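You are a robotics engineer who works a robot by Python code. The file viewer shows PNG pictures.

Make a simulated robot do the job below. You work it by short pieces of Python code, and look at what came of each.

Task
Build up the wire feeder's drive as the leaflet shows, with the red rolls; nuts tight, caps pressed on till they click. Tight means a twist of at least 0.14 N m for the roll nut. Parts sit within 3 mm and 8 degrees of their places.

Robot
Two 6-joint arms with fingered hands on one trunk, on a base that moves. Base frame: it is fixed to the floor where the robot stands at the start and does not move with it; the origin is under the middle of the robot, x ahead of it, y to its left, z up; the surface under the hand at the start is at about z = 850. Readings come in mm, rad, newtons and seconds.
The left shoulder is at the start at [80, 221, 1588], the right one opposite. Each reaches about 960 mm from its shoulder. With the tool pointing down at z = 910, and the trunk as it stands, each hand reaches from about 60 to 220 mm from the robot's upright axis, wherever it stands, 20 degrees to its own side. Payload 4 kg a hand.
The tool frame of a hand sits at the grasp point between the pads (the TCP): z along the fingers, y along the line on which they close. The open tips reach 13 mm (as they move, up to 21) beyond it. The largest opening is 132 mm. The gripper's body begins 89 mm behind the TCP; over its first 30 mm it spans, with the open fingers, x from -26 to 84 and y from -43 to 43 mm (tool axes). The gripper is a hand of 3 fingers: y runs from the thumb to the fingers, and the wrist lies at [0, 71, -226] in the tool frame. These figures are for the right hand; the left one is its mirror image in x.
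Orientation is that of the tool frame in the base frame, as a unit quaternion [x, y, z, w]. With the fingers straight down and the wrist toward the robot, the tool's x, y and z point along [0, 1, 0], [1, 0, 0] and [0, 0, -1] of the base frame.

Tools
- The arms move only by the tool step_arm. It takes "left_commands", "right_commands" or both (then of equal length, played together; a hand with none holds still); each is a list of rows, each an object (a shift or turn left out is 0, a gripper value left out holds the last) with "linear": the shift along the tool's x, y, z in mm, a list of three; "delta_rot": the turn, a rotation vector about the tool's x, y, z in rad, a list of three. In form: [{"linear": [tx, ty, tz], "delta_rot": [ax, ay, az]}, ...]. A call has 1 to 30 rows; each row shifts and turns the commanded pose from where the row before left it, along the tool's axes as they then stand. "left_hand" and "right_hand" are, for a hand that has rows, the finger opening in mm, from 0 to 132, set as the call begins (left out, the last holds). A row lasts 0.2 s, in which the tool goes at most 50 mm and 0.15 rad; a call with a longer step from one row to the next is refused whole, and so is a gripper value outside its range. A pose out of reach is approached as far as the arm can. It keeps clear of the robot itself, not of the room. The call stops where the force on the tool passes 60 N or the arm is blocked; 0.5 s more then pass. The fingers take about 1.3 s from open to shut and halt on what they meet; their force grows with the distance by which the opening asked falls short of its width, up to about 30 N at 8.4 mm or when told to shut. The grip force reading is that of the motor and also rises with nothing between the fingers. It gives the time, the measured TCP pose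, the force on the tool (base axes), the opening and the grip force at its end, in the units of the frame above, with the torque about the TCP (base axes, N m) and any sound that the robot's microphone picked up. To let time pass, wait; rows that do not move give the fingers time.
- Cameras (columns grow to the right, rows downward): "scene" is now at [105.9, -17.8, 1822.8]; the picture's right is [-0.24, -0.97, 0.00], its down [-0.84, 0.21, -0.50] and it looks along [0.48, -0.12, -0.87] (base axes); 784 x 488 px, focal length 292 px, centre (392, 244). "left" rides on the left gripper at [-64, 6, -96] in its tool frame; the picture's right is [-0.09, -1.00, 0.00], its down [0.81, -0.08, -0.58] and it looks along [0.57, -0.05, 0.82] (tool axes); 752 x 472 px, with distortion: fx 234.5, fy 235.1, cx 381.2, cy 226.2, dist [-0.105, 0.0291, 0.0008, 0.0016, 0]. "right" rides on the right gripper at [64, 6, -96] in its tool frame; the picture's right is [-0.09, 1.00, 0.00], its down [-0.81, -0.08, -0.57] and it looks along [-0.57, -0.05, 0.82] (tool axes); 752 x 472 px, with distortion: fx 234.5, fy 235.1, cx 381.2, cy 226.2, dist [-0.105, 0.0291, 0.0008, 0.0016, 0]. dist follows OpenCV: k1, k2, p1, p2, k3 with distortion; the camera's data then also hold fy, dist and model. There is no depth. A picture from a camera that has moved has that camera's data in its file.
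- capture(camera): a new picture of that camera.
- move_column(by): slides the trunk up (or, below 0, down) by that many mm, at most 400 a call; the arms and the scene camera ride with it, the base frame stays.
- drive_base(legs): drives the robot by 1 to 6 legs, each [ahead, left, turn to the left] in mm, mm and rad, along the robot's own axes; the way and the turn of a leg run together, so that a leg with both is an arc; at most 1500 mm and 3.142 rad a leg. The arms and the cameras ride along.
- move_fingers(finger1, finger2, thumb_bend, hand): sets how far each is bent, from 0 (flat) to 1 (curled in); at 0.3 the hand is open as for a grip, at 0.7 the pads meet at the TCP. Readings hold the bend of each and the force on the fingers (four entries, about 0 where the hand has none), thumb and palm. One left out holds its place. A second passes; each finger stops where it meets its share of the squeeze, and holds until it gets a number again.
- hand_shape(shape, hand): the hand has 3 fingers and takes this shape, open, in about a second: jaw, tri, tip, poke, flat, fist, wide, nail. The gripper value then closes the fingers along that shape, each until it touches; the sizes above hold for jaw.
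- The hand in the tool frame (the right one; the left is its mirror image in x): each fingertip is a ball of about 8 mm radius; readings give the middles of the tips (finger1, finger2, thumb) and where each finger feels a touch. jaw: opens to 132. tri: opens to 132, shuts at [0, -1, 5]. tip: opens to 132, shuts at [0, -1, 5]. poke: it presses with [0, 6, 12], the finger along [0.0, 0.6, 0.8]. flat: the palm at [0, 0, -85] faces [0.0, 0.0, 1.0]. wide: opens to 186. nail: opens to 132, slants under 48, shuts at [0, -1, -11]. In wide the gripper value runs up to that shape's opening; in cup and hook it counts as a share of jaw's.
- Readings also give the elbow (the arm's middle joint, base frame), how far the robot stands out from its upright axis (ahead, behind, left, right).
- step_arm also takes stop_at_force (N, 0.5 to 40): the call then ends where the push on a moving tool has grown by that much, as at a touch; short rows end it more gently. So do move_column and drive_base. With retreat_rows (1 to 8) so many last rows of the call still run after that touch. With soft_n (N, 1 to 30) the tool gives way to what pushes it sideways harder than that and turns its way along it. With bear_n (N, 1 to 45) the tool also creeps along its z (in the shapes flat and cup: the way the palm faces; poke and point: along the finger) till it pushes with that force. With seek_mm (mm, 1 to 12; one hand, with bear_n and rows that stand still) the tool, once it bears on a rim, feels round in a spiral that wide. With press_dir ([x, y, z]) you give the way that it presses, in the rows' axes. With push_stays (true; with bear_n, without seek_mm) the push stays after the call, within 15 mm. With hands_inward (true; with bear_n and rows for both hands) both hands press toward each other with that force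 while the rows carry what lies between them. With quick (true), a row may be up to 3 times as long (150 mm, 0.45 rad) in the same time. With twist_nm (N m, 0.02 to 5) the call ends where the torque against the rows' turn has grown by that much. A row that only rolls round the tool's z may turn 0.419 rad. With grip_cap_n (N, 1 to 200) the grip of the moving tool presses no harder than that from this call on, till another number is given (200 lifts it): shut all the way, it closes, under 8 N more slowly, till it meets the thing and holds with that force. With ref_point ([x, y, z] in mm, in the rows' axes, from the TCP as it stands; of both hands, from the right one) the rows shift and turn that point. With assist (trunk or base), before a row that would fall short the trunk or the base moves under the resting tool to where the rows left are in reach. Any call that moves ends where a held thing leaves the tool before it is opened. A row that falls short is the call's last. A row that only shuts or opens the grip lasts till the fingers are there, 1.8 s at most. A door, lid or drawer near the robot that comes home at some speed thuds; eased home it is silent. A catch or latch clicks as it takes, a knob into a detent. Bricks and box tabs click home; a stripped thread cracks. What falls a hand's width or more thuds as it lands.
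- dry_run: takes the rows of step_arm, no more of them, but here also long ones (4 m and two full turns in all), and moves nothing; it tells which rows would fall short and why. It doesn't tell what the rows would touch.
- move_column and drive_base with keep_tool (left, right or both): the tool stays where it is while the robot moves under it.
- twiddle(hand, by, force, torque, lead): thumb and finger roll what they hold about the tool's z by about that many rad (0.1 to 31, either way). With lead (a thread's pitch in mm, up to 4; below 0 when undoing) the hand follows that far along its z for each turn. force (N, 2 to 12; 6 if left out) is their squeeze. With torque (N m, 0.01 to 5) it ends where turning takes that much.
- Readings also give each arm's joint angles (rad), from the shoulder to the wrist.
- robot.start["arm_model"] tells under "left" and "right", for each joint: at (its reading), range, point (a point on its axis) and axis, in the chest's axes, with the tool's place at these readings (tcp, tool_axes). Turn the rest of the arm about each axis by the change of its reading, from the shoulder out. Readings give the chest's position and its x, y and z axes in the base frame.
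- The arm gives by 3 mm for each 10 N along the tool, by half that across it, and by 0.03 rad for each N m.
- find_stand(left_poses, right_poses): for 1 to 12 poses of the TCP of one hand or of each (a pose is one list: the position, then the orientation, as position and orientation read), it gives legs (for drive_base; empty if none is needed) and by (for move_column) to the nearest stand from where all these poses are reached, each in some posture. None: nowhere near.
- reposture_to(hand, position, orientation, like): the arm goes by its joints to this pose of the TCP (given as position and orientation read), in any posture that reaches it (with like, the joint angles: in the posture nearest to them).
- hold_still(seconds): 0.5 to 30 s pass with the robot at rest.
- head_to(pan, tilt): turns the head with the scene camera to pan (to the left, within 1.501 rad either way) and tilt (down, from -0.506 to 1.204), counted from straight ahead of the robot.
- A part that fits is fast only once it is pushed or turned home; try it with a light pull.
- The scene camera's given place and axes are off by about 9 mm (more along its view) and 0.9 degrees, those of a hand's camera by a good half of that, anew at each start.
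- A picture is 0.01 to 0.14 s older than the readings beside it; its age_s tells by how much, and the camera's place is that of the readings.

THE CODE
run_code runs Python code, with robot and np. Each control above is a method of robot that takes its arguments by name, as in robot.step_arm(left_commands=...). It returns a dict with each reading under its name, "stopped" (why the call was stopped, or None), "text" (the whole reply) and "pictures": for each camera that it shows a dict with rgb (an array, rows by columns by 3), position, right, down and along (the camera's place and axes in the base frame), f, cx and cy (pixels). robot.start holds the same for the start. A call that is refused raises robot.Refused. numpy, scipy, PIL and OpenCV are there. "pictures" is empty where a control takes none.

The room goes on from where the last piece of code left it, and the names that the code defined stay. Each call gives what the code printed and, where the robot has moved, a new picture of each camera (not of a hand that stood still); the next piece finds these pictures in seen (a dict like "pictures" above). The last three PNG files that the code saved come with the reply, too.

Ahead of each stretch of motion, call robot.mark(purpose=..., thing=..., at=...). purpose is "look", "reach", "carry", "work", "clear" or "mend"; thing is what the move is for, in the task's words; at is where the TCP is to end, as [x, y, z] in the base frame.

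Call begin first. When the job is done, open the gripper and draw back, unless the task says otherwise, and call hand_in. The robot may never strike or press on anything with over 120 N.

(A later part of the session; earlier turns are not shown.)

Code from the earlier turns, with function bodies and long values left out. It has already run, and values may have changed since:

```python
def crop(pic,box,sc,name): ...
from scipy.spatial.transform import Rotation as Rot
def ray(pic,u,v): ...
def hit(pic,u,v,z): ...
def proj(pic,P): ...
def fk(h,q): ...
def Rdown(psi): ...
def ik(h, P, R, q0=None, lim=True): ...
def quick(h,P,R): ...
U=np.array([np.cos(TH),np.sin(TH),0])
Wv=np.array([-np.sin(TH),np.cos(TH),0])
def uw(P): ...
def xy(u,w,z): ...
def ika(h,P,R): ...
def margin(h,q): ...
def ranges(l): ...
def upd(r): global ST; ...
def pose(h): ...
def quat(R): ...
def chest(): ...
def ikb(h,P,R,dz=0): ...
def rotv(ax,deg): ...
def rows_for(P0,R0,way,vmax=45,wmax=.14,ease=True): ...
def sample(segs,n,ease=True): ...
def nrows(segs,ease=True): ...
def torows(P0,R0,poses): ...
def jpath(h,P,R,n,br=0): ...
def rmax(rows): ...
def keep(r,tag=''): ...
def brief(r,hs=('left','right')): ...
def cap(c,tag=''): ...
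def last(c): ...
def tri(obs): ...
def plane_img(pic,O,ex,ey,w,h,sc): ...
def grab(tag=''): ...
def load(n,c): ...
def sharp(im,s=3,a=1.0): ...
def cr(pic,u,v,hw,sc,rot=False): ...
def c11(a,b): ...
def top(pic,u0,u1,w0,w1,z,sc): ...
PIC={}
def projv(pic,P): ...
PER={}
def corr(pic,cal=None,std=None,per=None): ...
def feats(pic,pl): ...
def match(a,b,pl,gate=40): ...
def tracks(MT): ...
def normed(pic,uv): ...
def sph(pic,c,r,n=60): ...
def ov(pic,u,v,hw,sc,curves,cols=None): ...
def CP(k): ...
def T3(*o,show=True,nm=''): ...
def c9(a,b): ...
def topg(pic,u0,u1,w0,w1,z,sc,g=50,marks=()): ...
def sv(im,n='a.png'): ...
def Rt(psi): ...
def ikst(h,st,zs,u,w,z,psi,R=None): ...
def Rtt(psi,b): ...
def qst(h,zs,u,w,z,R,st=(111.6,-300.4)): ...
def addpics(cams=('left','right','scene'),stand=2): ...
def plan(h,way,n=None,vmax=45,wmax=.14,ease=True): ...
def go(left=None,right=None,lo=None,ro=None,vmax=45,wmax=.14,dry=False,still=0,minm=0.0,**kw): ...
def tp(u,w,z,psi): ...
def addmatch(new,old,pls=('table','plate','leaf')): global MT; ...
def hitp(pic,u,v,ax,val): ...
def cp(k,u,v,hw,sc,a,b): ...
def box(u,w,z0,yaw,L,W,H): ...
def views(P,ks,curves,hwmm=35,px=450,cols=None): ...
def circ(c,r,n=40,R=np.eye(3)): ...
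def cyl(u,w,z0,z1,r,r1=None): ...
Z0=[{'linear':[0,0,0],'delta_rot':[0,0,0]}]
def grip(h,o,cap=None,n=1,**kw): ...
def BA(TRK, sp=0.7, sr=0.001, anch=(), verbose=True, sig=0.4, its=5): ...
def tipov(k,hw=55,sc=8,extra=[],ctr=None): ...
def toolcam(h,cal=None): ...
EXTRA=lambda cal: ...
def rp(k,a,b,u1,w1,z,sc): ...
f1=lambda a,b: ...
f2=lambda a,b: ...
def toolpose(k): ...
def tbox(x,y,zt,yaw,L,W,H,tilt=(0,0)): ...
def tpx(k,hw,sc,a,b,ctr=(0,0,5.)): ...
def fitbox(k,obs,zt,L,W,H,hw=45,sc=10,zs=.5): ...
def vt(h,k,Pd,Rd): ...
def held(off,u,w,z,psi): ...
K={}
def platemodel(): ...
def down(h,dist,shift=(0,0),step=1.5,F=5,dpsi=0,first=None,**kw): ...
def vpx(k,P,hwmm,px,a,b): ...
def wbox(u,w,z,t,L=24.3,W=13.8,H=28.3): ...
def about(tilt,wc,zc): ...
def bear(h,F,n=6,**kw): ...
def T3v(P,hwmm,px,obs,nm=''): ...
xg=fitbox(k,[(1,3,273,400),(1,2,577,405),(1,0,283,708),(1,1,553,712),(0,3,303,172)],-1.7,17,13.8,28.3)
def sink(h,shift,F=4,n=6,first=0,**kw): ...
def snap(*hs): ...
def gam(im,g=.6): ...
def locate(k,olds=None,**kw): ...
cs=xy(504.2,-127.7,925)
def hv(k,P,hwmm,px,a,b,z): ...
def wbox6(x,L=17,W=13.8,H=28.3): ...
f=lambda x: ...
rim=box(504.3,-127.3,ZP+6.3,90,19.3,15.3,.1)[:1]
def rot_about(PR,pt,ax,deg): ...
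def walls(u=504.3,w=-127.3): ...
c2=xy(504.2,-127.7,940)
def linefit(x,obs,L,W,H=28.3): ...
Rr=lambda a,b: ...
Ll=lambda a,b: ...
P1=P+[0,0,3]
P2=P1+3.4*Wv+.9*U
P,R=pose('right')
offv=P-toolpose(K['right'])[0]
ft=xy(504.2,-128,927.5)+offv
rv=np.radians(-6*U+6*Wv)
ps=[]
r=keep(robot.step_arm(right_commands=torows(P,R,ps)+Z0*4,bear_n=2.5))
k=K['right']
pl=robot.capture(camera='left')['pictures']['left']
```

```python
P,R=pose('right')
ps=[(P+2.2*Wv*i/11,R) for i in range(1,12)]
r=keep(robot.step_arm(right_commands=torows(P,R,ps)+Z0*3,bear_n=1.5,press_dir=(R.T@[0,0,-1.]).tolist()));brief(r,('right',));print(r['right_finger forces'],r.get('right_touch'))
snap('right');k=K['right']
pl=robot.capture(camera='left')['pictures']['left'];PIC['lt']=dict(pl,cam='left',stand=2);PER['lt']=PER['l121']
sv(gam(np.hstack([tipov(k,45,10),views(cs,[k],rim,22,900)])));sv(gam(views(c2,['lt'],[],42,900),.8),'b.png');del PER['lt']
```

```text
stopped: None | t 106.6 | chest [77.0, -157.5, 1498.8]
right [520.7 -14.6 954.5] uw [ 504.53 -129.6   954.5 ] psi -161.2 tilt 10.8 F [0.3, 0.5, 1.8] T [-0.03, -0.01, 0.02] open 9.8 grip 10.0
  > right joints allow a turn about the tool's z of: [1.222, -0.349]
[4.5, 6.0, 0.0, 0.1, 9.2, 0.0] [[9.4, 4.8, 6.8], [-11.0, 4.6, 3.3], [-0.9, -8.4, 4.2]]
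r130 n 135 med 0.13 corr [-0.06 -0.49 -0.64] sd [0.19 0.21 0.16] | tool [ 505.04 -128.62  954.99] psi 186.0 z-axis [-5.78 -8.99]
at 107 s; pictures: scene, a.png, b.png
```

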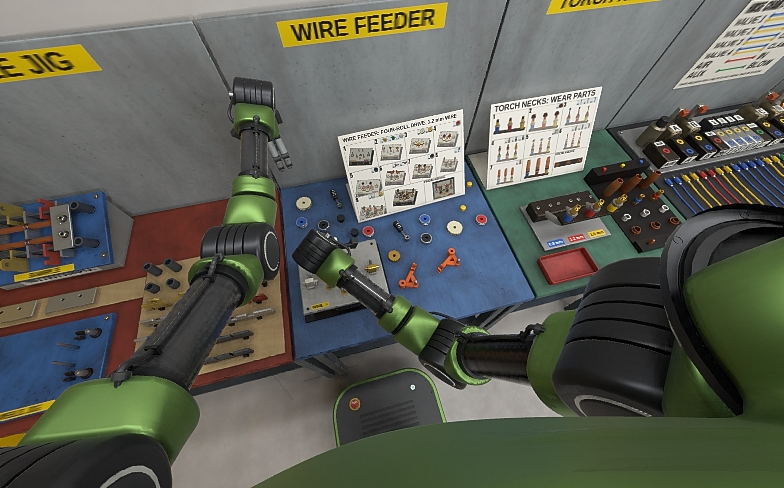

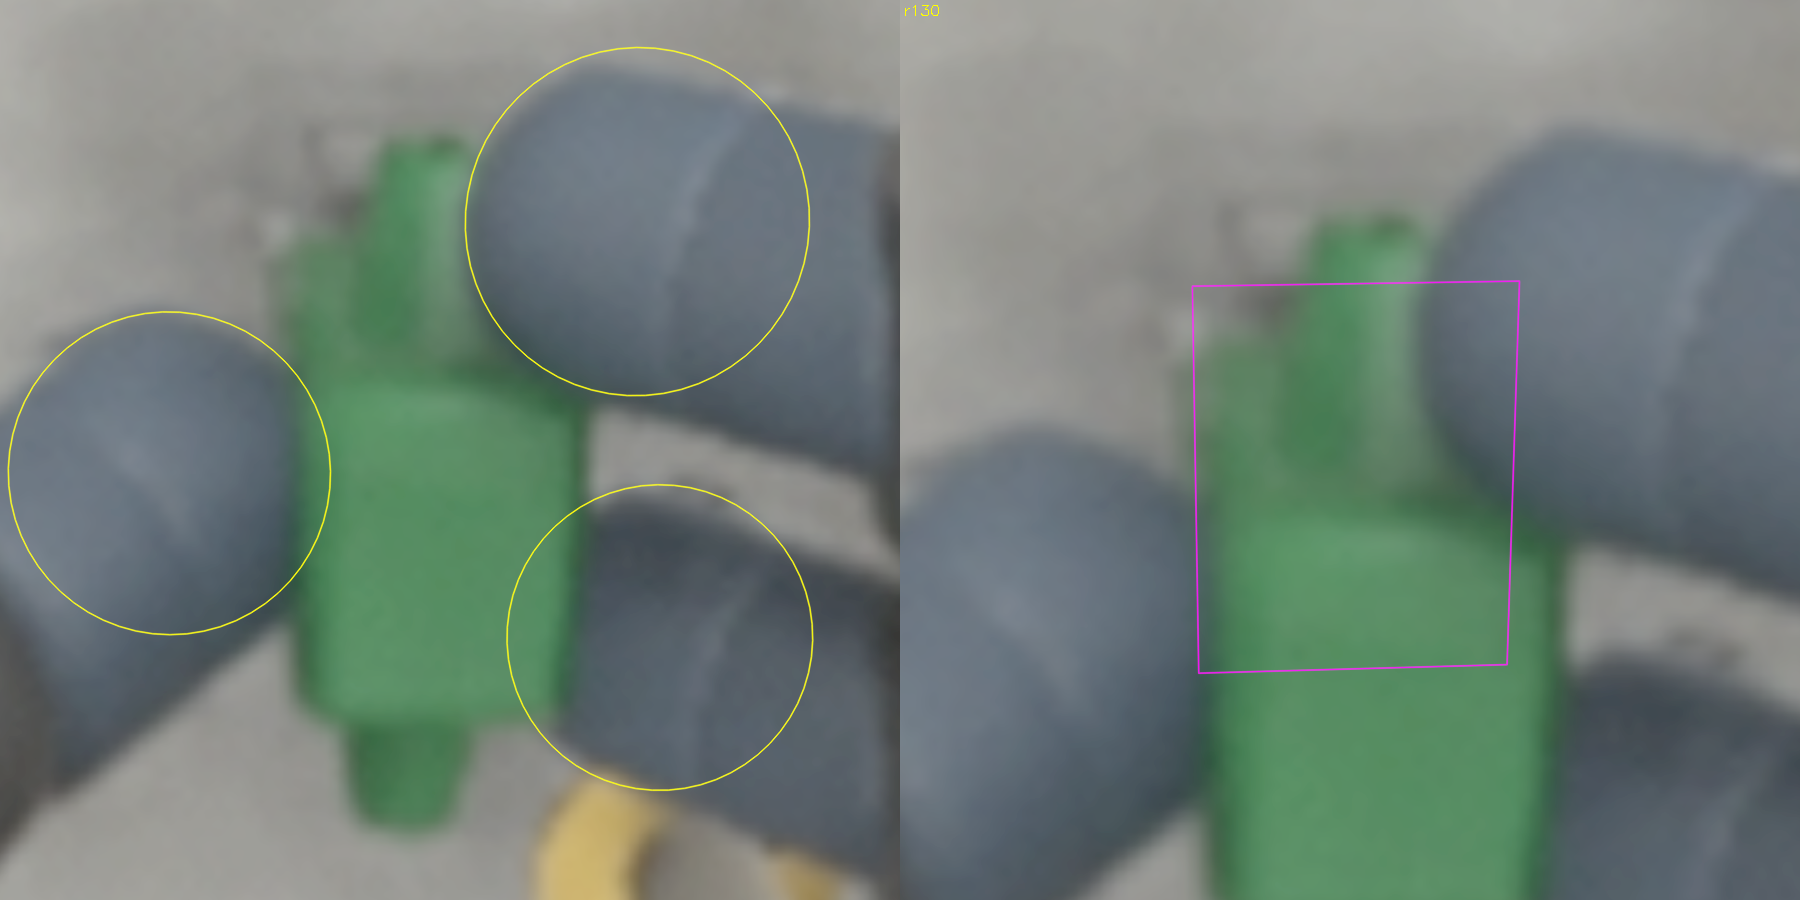

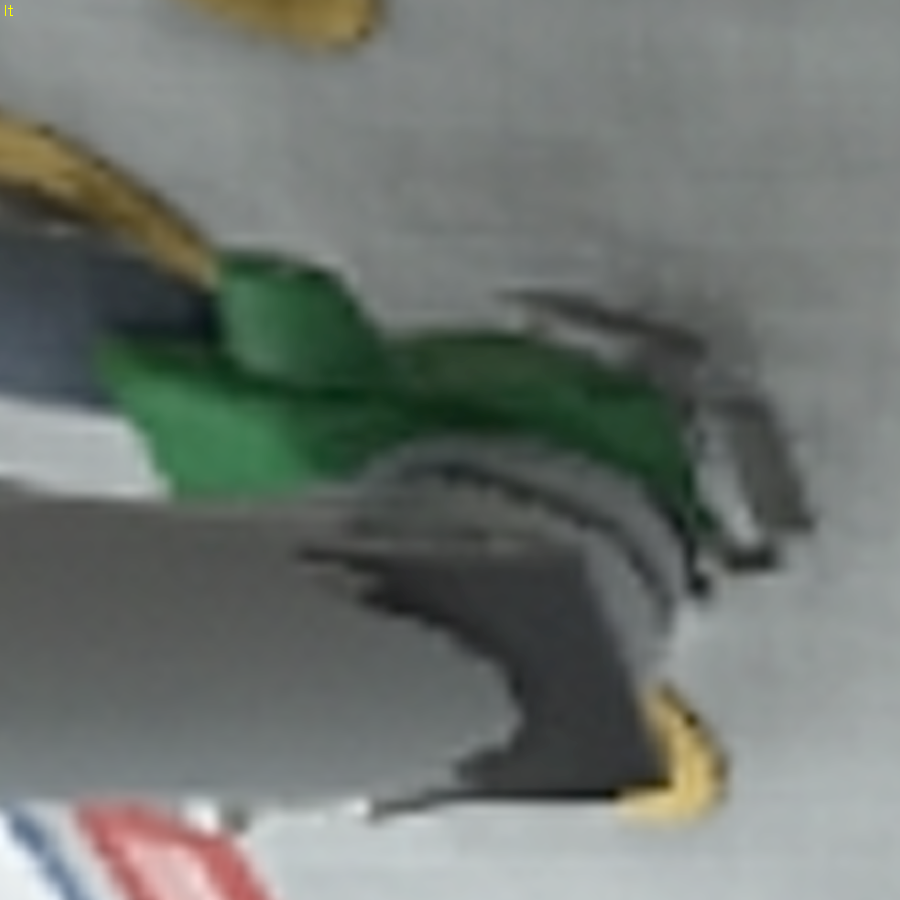

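```python
P,R=pose('right');dn=(R.T@[0,0,-1.]).tolist()
ps=[(P-1.5*Wv*min(1,i/3)+1.8*U*i/9,R) for i in range(1,10)]
r=keep(robot.step_arm(right_commands=torows(P,R,ps)+Z0*2,bear_n=1.5,press_dir=dn));brief(r,('right',))
snap('right');k=K['right']
pl=robot.capture(camera='left')['pictures']['left'];PIC['lt']=dict(pl,cam='left',stand=2);PER['lt']=PER['l121']
sv(gam(np.hstack([tipov(k,45,10),views(cs,[k],rim,22,900)])));sv(gam(views(c2,['lt'],[],42,900),.8),'b.png');del PER['lt']
```

```text
stopped: None | t 109.1 | chest [77.1, -157.5, 1498.8]
right [521.6 -15.7 955.2] uw [ 505.16 -130.87  955.2 ] psi -161.2 tilt 10.8 F [-0.3, 0.7, 0.1] T [-0.04, 0.03, 0.01] open 9.7 grip 10.7
  > right joints allow a turn about the tool's z of: [1.222, -0.349]
r131 n 127 med 0.13 corr [ 0.72  0.03 -0.38] sd [0.21 0.22 0.17] | tool [ 506.47 -130.31  955.49] psi 186.1 z-axis [-5.78 -9.07]
at 109 s; pictures: scene, a.png, b.png
```

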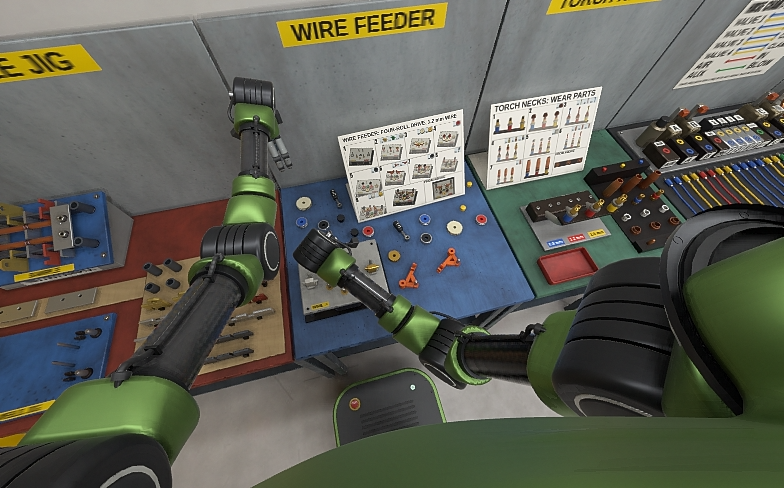

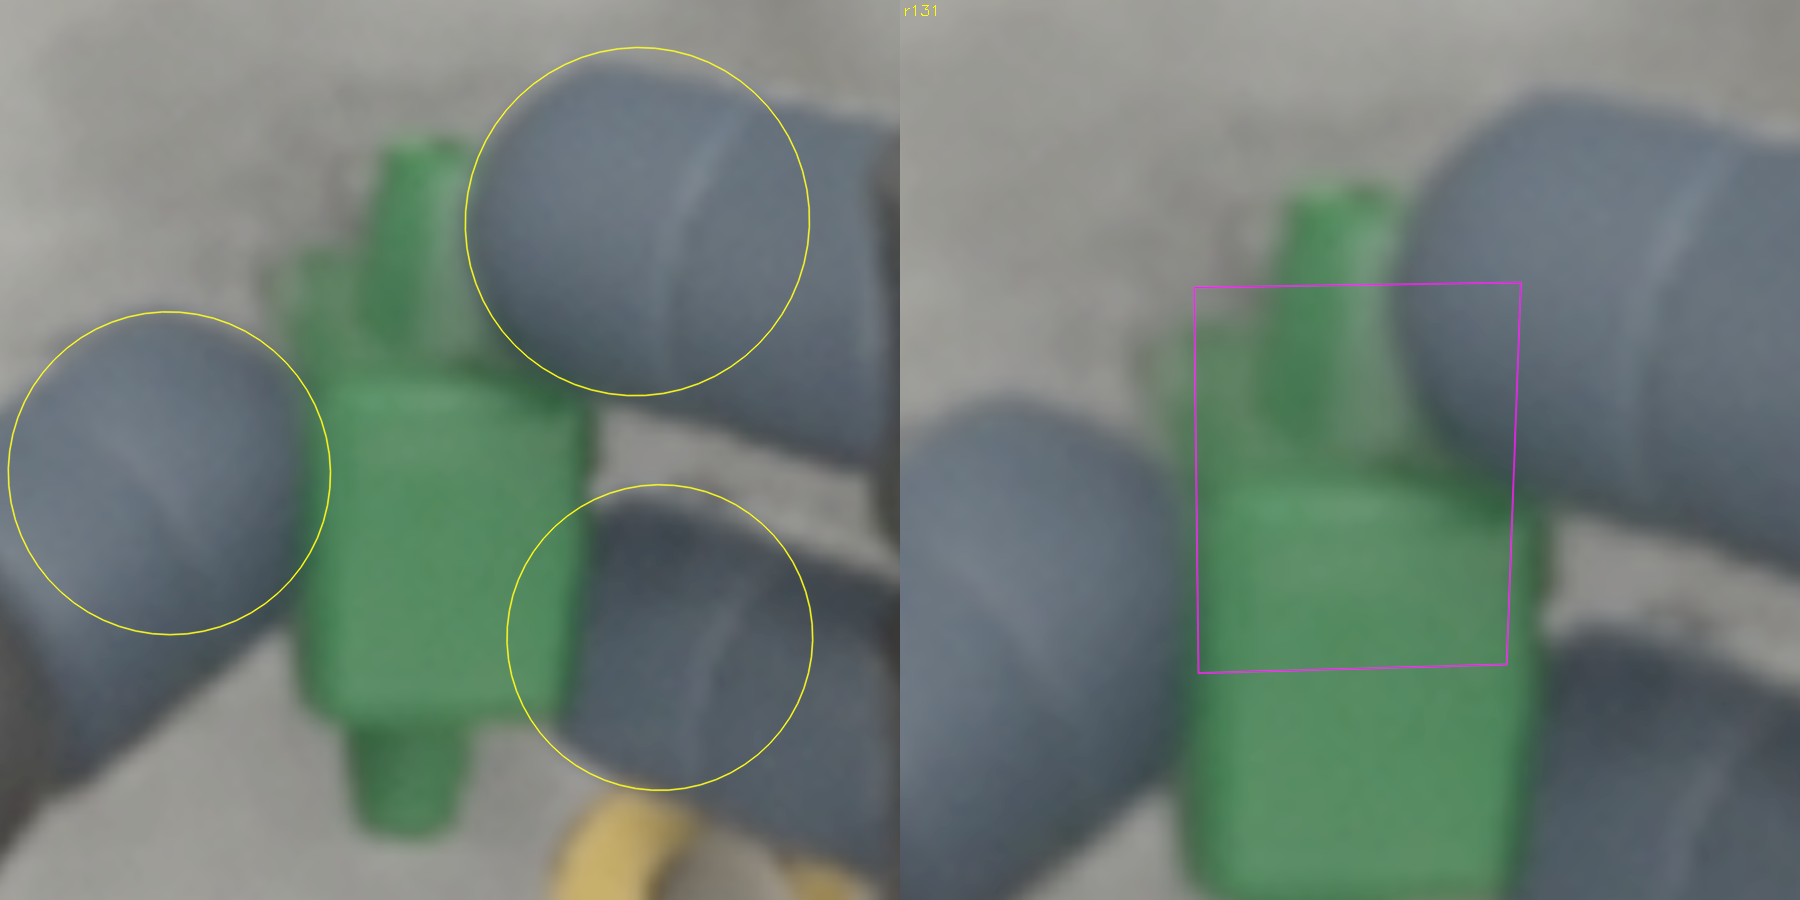

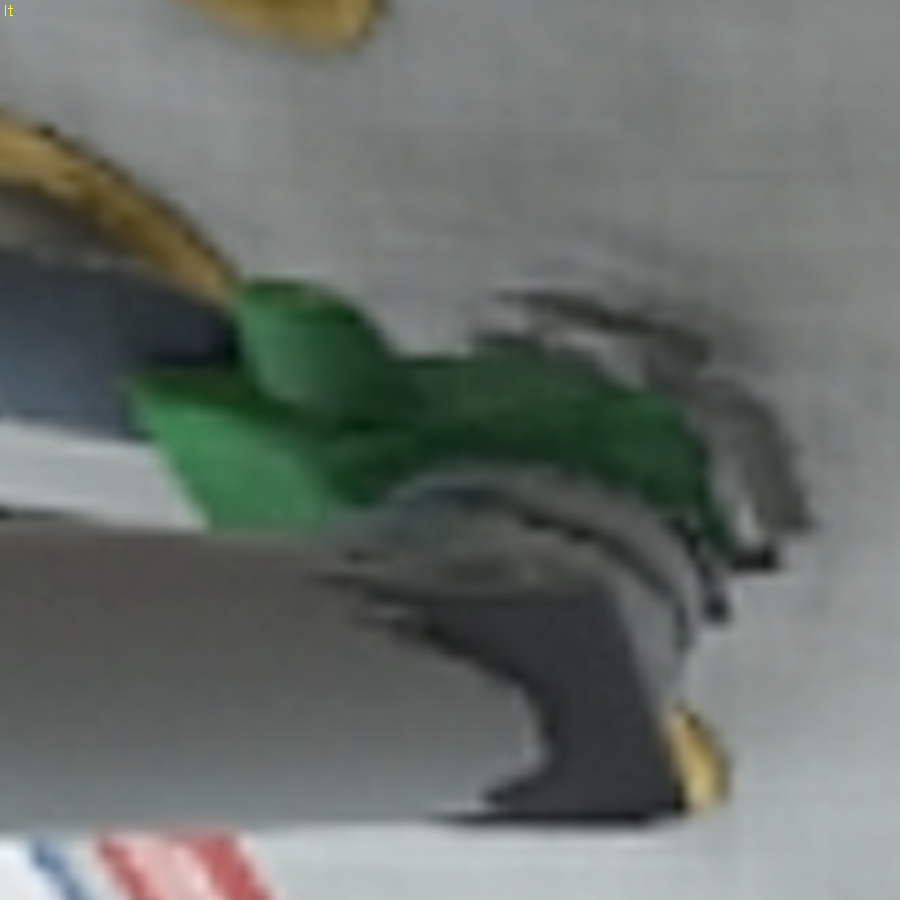

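```python
P,R=pose('right');dn=(R.T@[0,0,-1.]).tolist()
ps=[(P-4.2*U*i/20,R) for i in range(1,21)]
r=keep(robot.step_arm(right_commands=Z0*2+torows(P,R,ps)+Z0*2,bear_n=2.2,press_dir=dn));brief(r,('right',))
snap('right');k=K['right']
pl=robot.capture(camera='left')['pictures']['left'];PIC['lt']=dict(pl,cam='left',stand=2);PER['lt']=PER['l121']
sv(gam(np.hstack([tipov(k,45,10),views(cs,[k],rim,22,900)])));sv(gam(views(c2,['lt'],[],42,900),.8),'b.png');del PER['lt']
```

```text
stopped: None | t 114.5 | chest [76.9, -157.7, 1498.9]
right [519.7 -16.6 953.2] uw [ 503.11 -131.33  953.2 ] psi -161.2 tilt 10.8 F [1.0, -1.2, 2.2] T [0.0, 0.01, -0.01] open 9.7 grip 10.8
  > right joints allow a turn about the tool's z of: [1.222, -0.349]
r132 n 136 med 0.11 corr [ 0.53 -1.19  0.07] sd [0.19 0.22 0.18] | tool [ 502.99 -130.6   954.41] psi 186.1 z-axis [-5.86 -9.02]
at 115 s; pictures: scene, right, a.png, b.png
```

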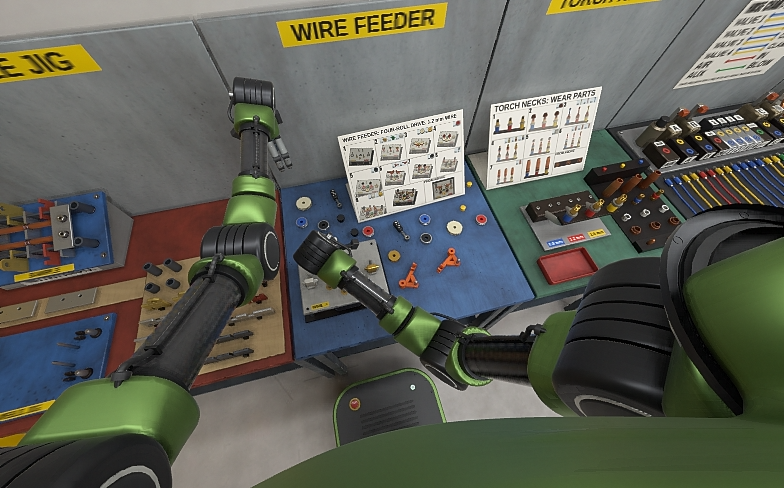

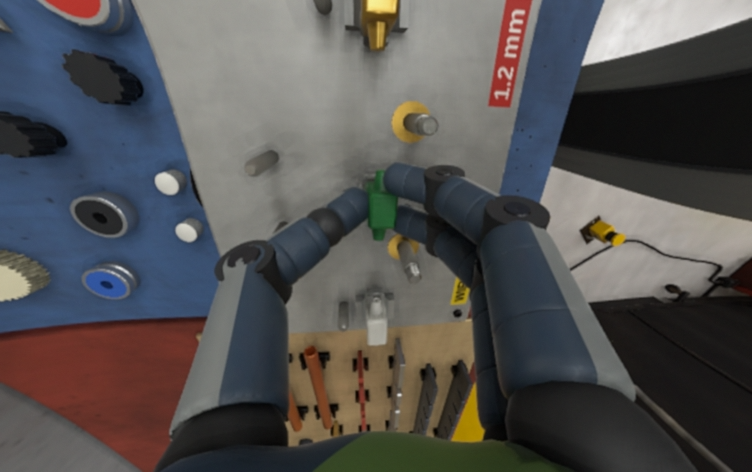

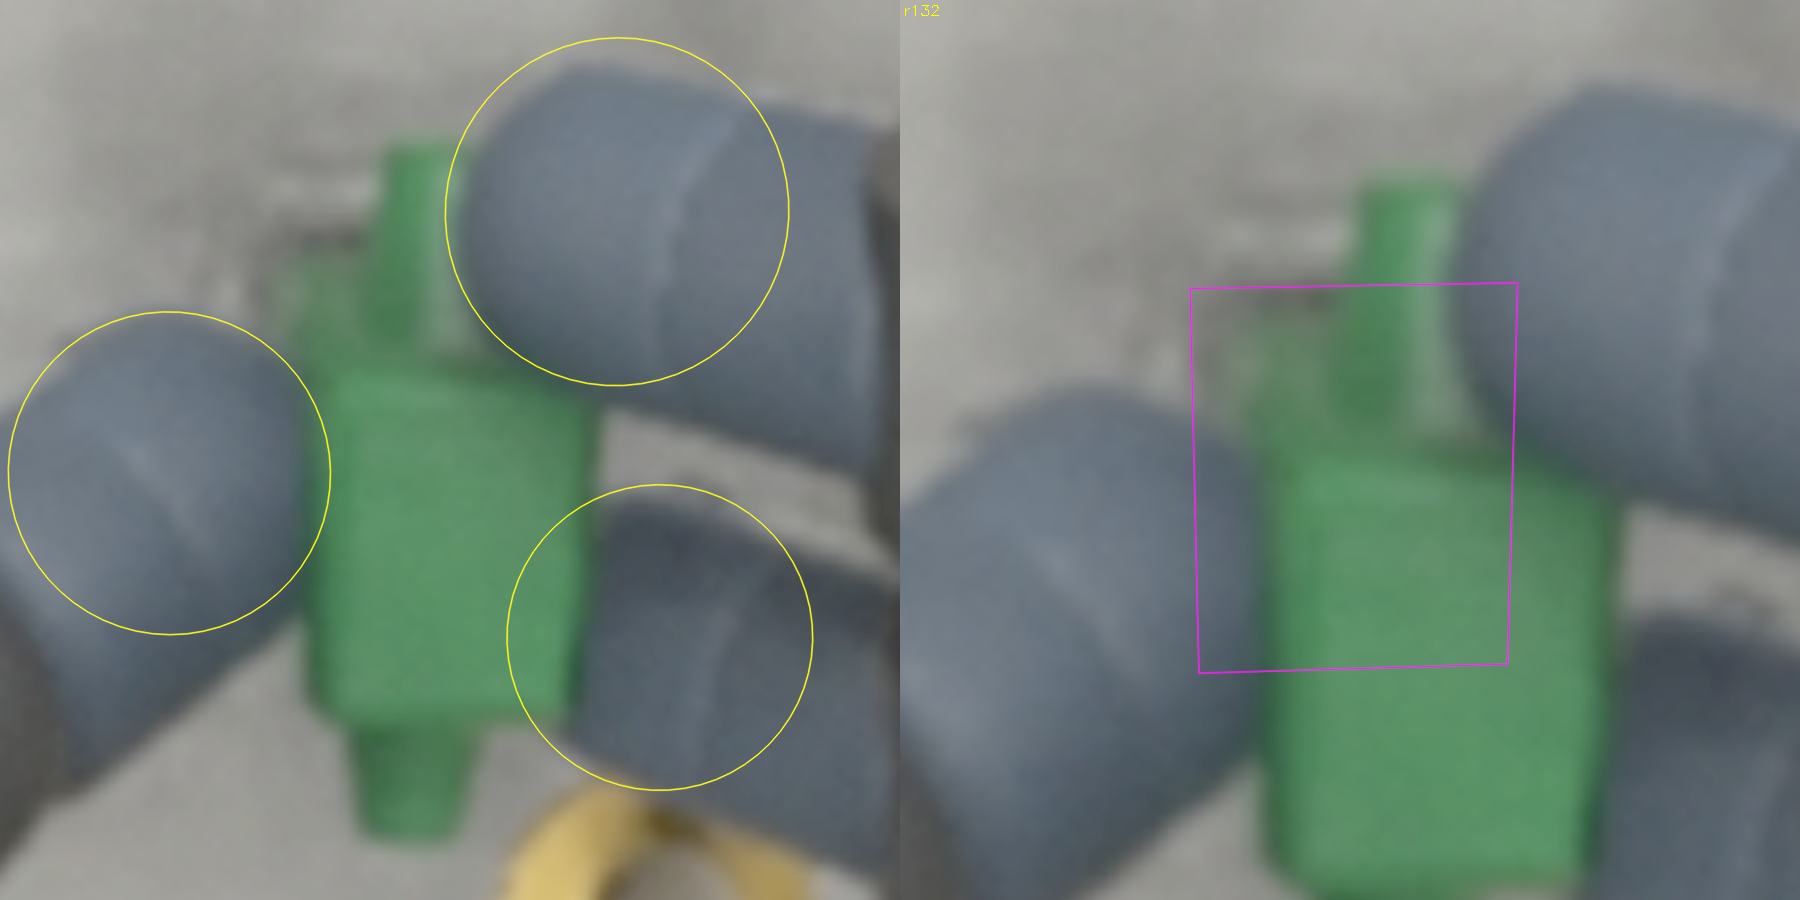

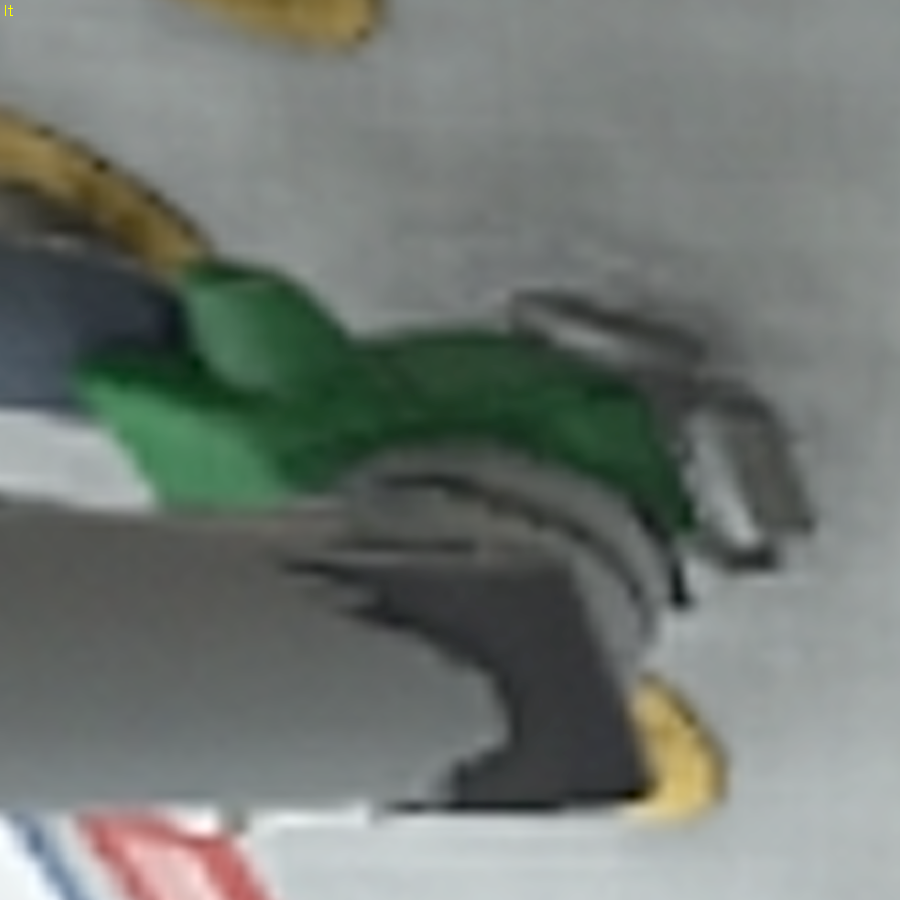

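```python
P,R=pose('right');P1=P+[0,0,2.0];P2=P1+1.9*U-.7*Wv
r=keep(robot.step_arm(right_commands=torows(P,R,[(P1,R),(P2,R),(P2,R)])));brief(r,('right',))
snap('right');k=K['right']
pl=robot.capture(camera='left')['pictures']['left'];PIC['lt']=dict(pl,cam='left',stand=2);PER['lt']=PER['l121']
sv(gam(np.hstack([tipov(k,45,10),views(cs,[k],rim,22,900)])));sv(gam(views(c2,['lt'],[],42,900),.8),'b.png');del PER['lt']
sv(np.hstack([views(xy(686.1,-533.5,865),[kk],box(686.1,-533.5,851.5,-18,17.2,13.85,28.3),24,600) for kk in('r109','l111','r104')]),'c.png')
```

```text
stopped: None | t 115.4 | chest [76.9, -157.5, 1498.8]
right [521.4 -16.9 955.4] uw [ 504.7 -132.   955.4] psi -161.2 tilt 10.8 F [0.4, -0.1, 0.4] T [0.01, 0.01, 0.01] open 9.4 grip 10.3
  > right joints allow a turn about the tool's z of: [1.222, -0.349]
r133 n 132 med 0.12 corr [-0.07 -1.33 -0.71] sd [0.19 0.23 0.18] | tool [ 504.14 -132.21  955.67] psi 186.0 z-axis [-5.89 -8.95]
at 115 s; pictures: scene, a.png, b.png, c.png
```

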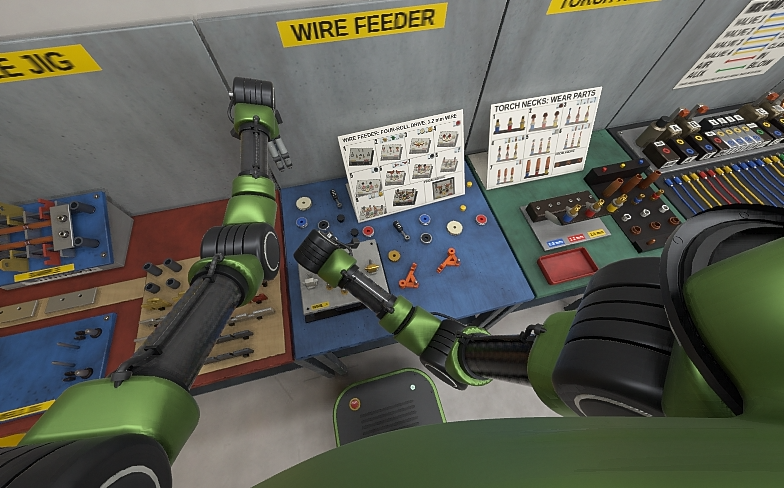

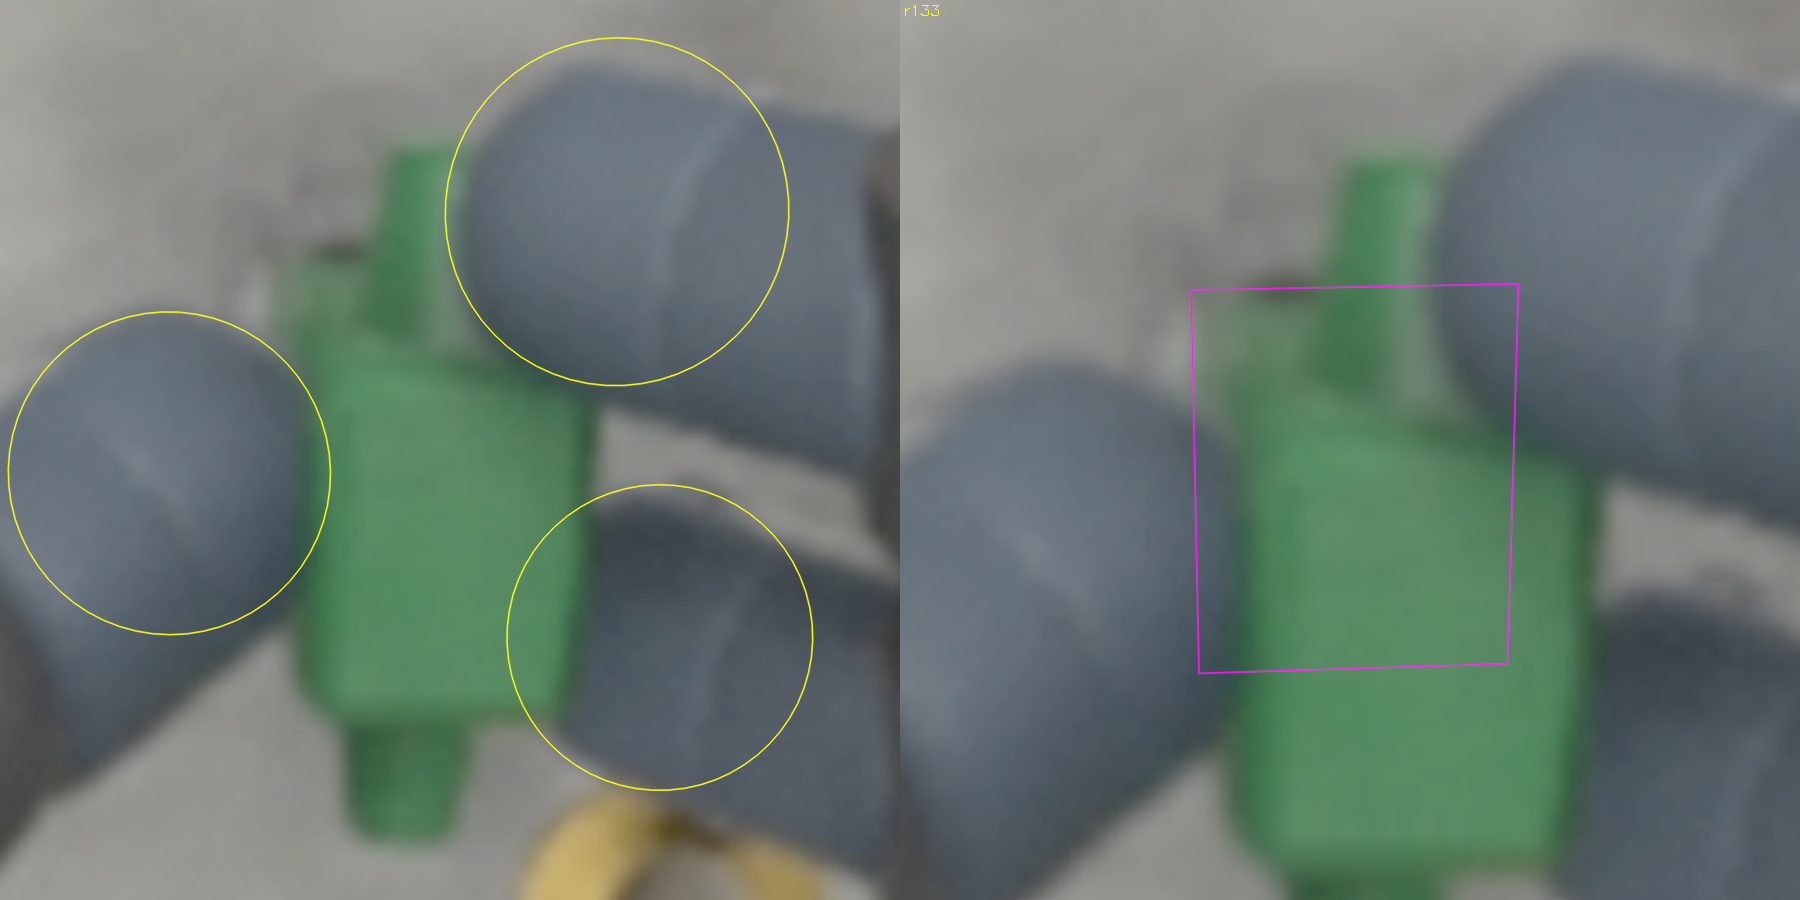

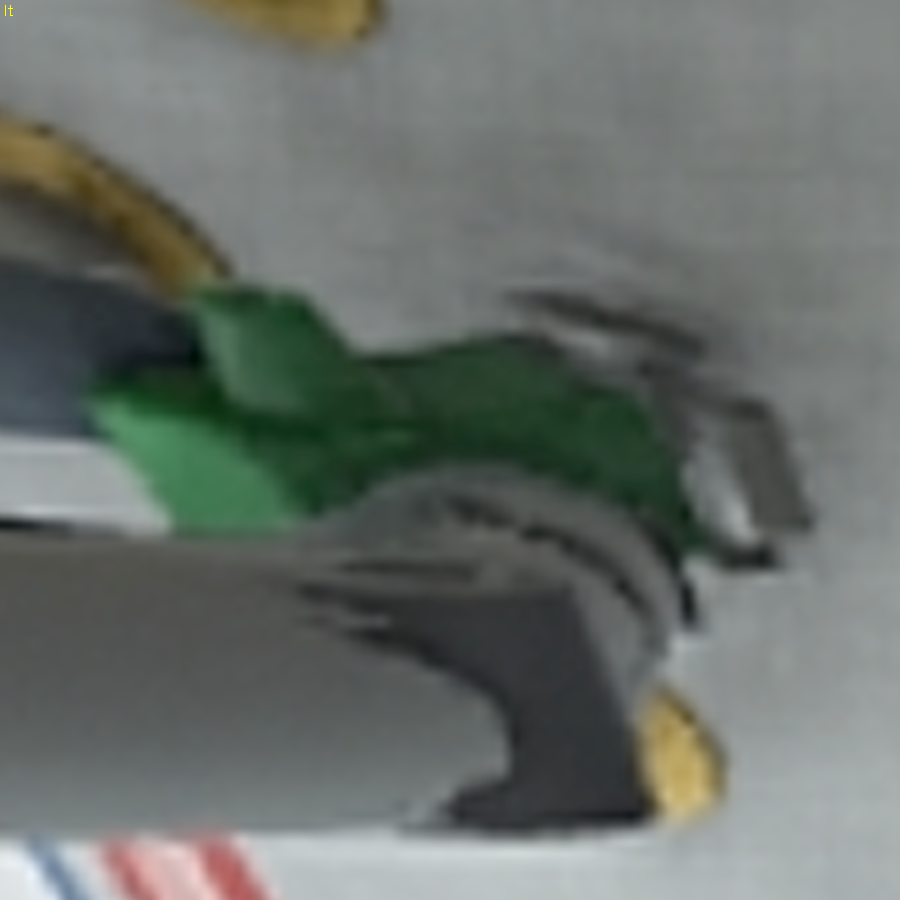

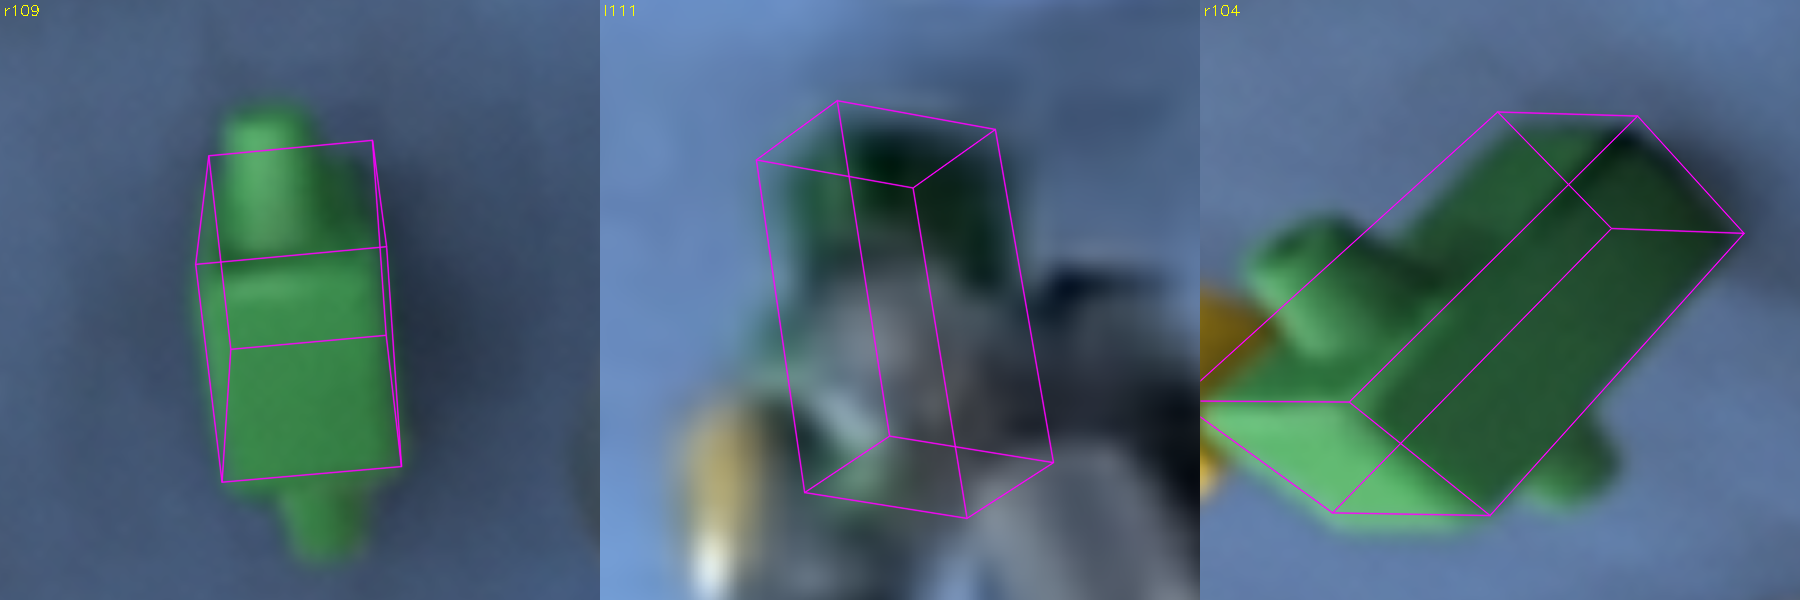

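```python
print(cs,c2,rim,gam)
for h in ['right','left','scene']:
    pc=robot.capture(camera=h)['pictures'][h]
    sv(pc['rgb'],h+'.png')
```

```text
[519.96 -12.82 925.  ] [519.96 -12.82 940.  ] [[array([529.57, -20.12, 928.6 ]), array([514.65, -23.51, 928.6 ]), array([510.37,  -4.69, 928.6 ]), array([525.29,  -1.3 , 928.6 ]), array([529.57, -20.12, 928.6 ])]] <function gam at 0x7f6ee79667a0>
at 115 s; pictures: right.png, left.png, scene.png
```

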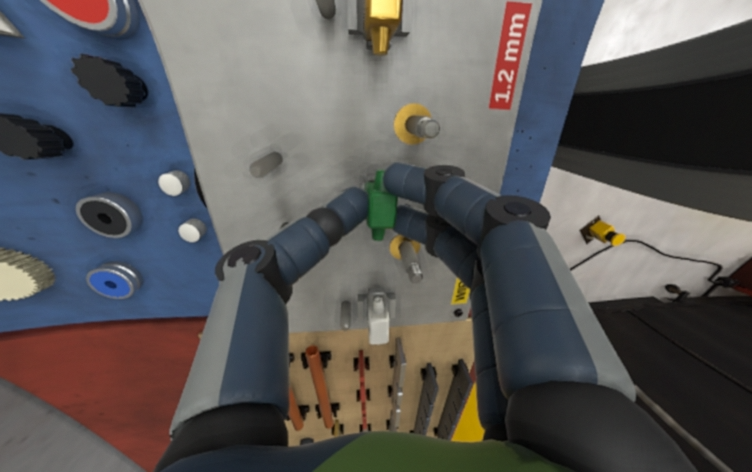

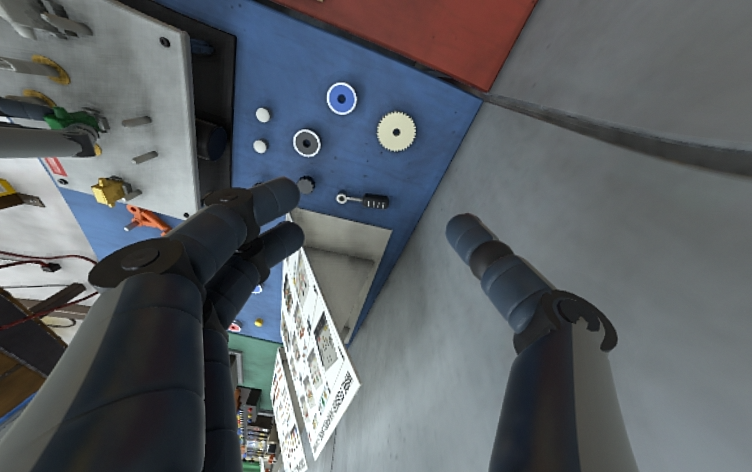

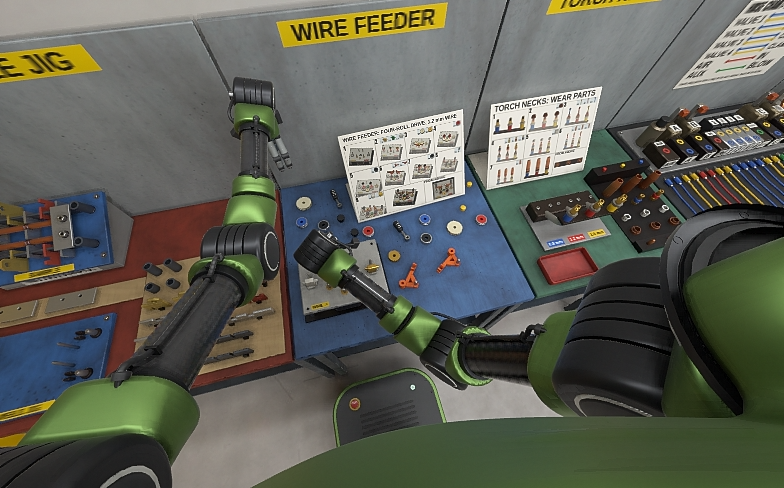

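```python
for k in PIC:
    if PIC[k]['cam']!='scene' and k in PER:
        p=CP(k);d=cs-p['position'];px=projv(p,cs)[0]
        print(k,np.round(uw(p['position'])),round(np.linalg.norm(d)),np.round(px))
```

```text
l7 [ 406.  242. 1236.] 493 [338. 292.]
r7 [ 458. -237. 1261.] 356 [510. -79.]
l9 [ 448.   25. 1237.] 352 [342. 192.]
r9 [ 606. -430. 1262.] 464 [ 17774. -19949.]
l11 [ 449.   25. 1097.] 237 [321. 255.]
r11 [ 608. -430. 1122.] 375 [ 3.87e+08 -2.95e+08]
l100 [ 374.  157. 1146.] 383 [323. 307.]
r100 [ 534. -298. 1171.] 301 [1114. -755.]
r101 [ 593. -276. 1032.] 203 [ 17243358. -25817414.]
r102 [ 591. -277.  987.] 184 [-88216. 109482.]
r104 [ 593. -278.  972.] 181 [-7604.  9324.]
l105 [ 625.    5. 1017.] 202 [-7.42e+08 -9.00e+08]
r105 [ 500. -279. 1074.] 212 [394. 265.]
l106 [621.   5. 962.] 180 [8642. 8175.]
r106 [ 501. -280. 1055.] 200 [388. 283.]
r107 [ 500. -281. 1046.] 196 [387. 293.]
r108 [ 501. -280. 1085.] 221 [387. 259.]
l108 [622.   5. 963.] 181 [9914. 9439.]
r109 [ 635. -513. 1021.] 418 [-14943.  14397.]
l109 [ 501.   26. 1050.] 198 [361. 296.]
l110 [ 500.   26. 1039.] 191 [362. 307.]
l111 [ 499.   27. 1081.] 219 [365. 269.]
r111 [ 633. -510.  975.] 406 [-1533.  1809.]
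l112 [ 505.   -4. 1050.] 176 [360. 329.]
l113 [ 503.   -3. 1049.] 176 [362. 331.]
l114 [ 505.   23. 1038.] 188 [359. 305.]
l115 [ 505.   23. 1034.] 186 [360. 309.]
l116 [ 506.   23. 1077.] 214 [362. 269.]
r117 [ 504. -187. 1064.] 151 [383. 172.]
l117 [ 812.   26. 1204.] 443 [ 92. 120.]
r118 [ 503. -187. 1055.] 143 [378. 181.]
r119 [ 505. -188. 1052.] 141 [381. 184.]
r120 [ 505. -188. 1052.] 141 [381. 184.]
l120 [ 812.   27. 1205.] 444 [ 94. 120.]
r121 [ 504. -188. 1053.] 141 [379. 184.]
l121 [ 812.   26. 1204.] 444 [ 92. 120.]
r122 [ 502. -190. 1054.] 143 [376. 186.]
r123 [ 503. -189. 1051.] 140 [378. 187.]
r124 [ 504. -191. 1052.] 142 [378. 188.]
r125 [ 504. -190. 1052.] 141 [380. 188.]
r126 [ 505. -187. 1054.] 142 [379. 191.]
r127 [ 506. -182. 1054.] 140 [381. 184.]
r128 [ 503. -187. 1053.] 141 [377. 191.]
r129 [ 517. -173. 1059.] 142 [378. 192.]
r130 [ 517. -171. 1059.] 142 [378. 189.]
r131 [ 518. -172. 1060.] 143 [381. 191.]
r132 [ 515. -173. 1059.] 142 [375. 192.]
r133 [ 516. -175. 1060.] 143 [377. 194.]
at 115 s; pictures: none, as the robot has not moved
```

```python
def big(k,P,hw,px=500,curves=[]):
    return gam(views(P,[k],curves,hw,px),.7)
a=np.hstack([big(k,cs,22) for k in ['r105','r107','l110']])
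b=np.hstack([big(k,cs,22) for k in ['l112','l114','l116']])
sv(np.vstack([a,b]),'a.png')
a=np.hstack([big(k,xy(504,-127,935),30) for k in ['r117','r119','r128']])
b=np.hstack([big(k,xy(504,-127,935),30) for k in ['r129','r131','r133']])
sv(np.vstack([a,b]),'b.png')
print(xg)
a=np.hstack([tipov(k,45,5.5) for k in ['r109','r111','r117']]);sv(gam(a,.7),'c.png')
```

```text
[-2.39 -1.62 -1.66  6.26 17.2  13.85]
at 115 s; pictures: a.png, b.png, c.png
```

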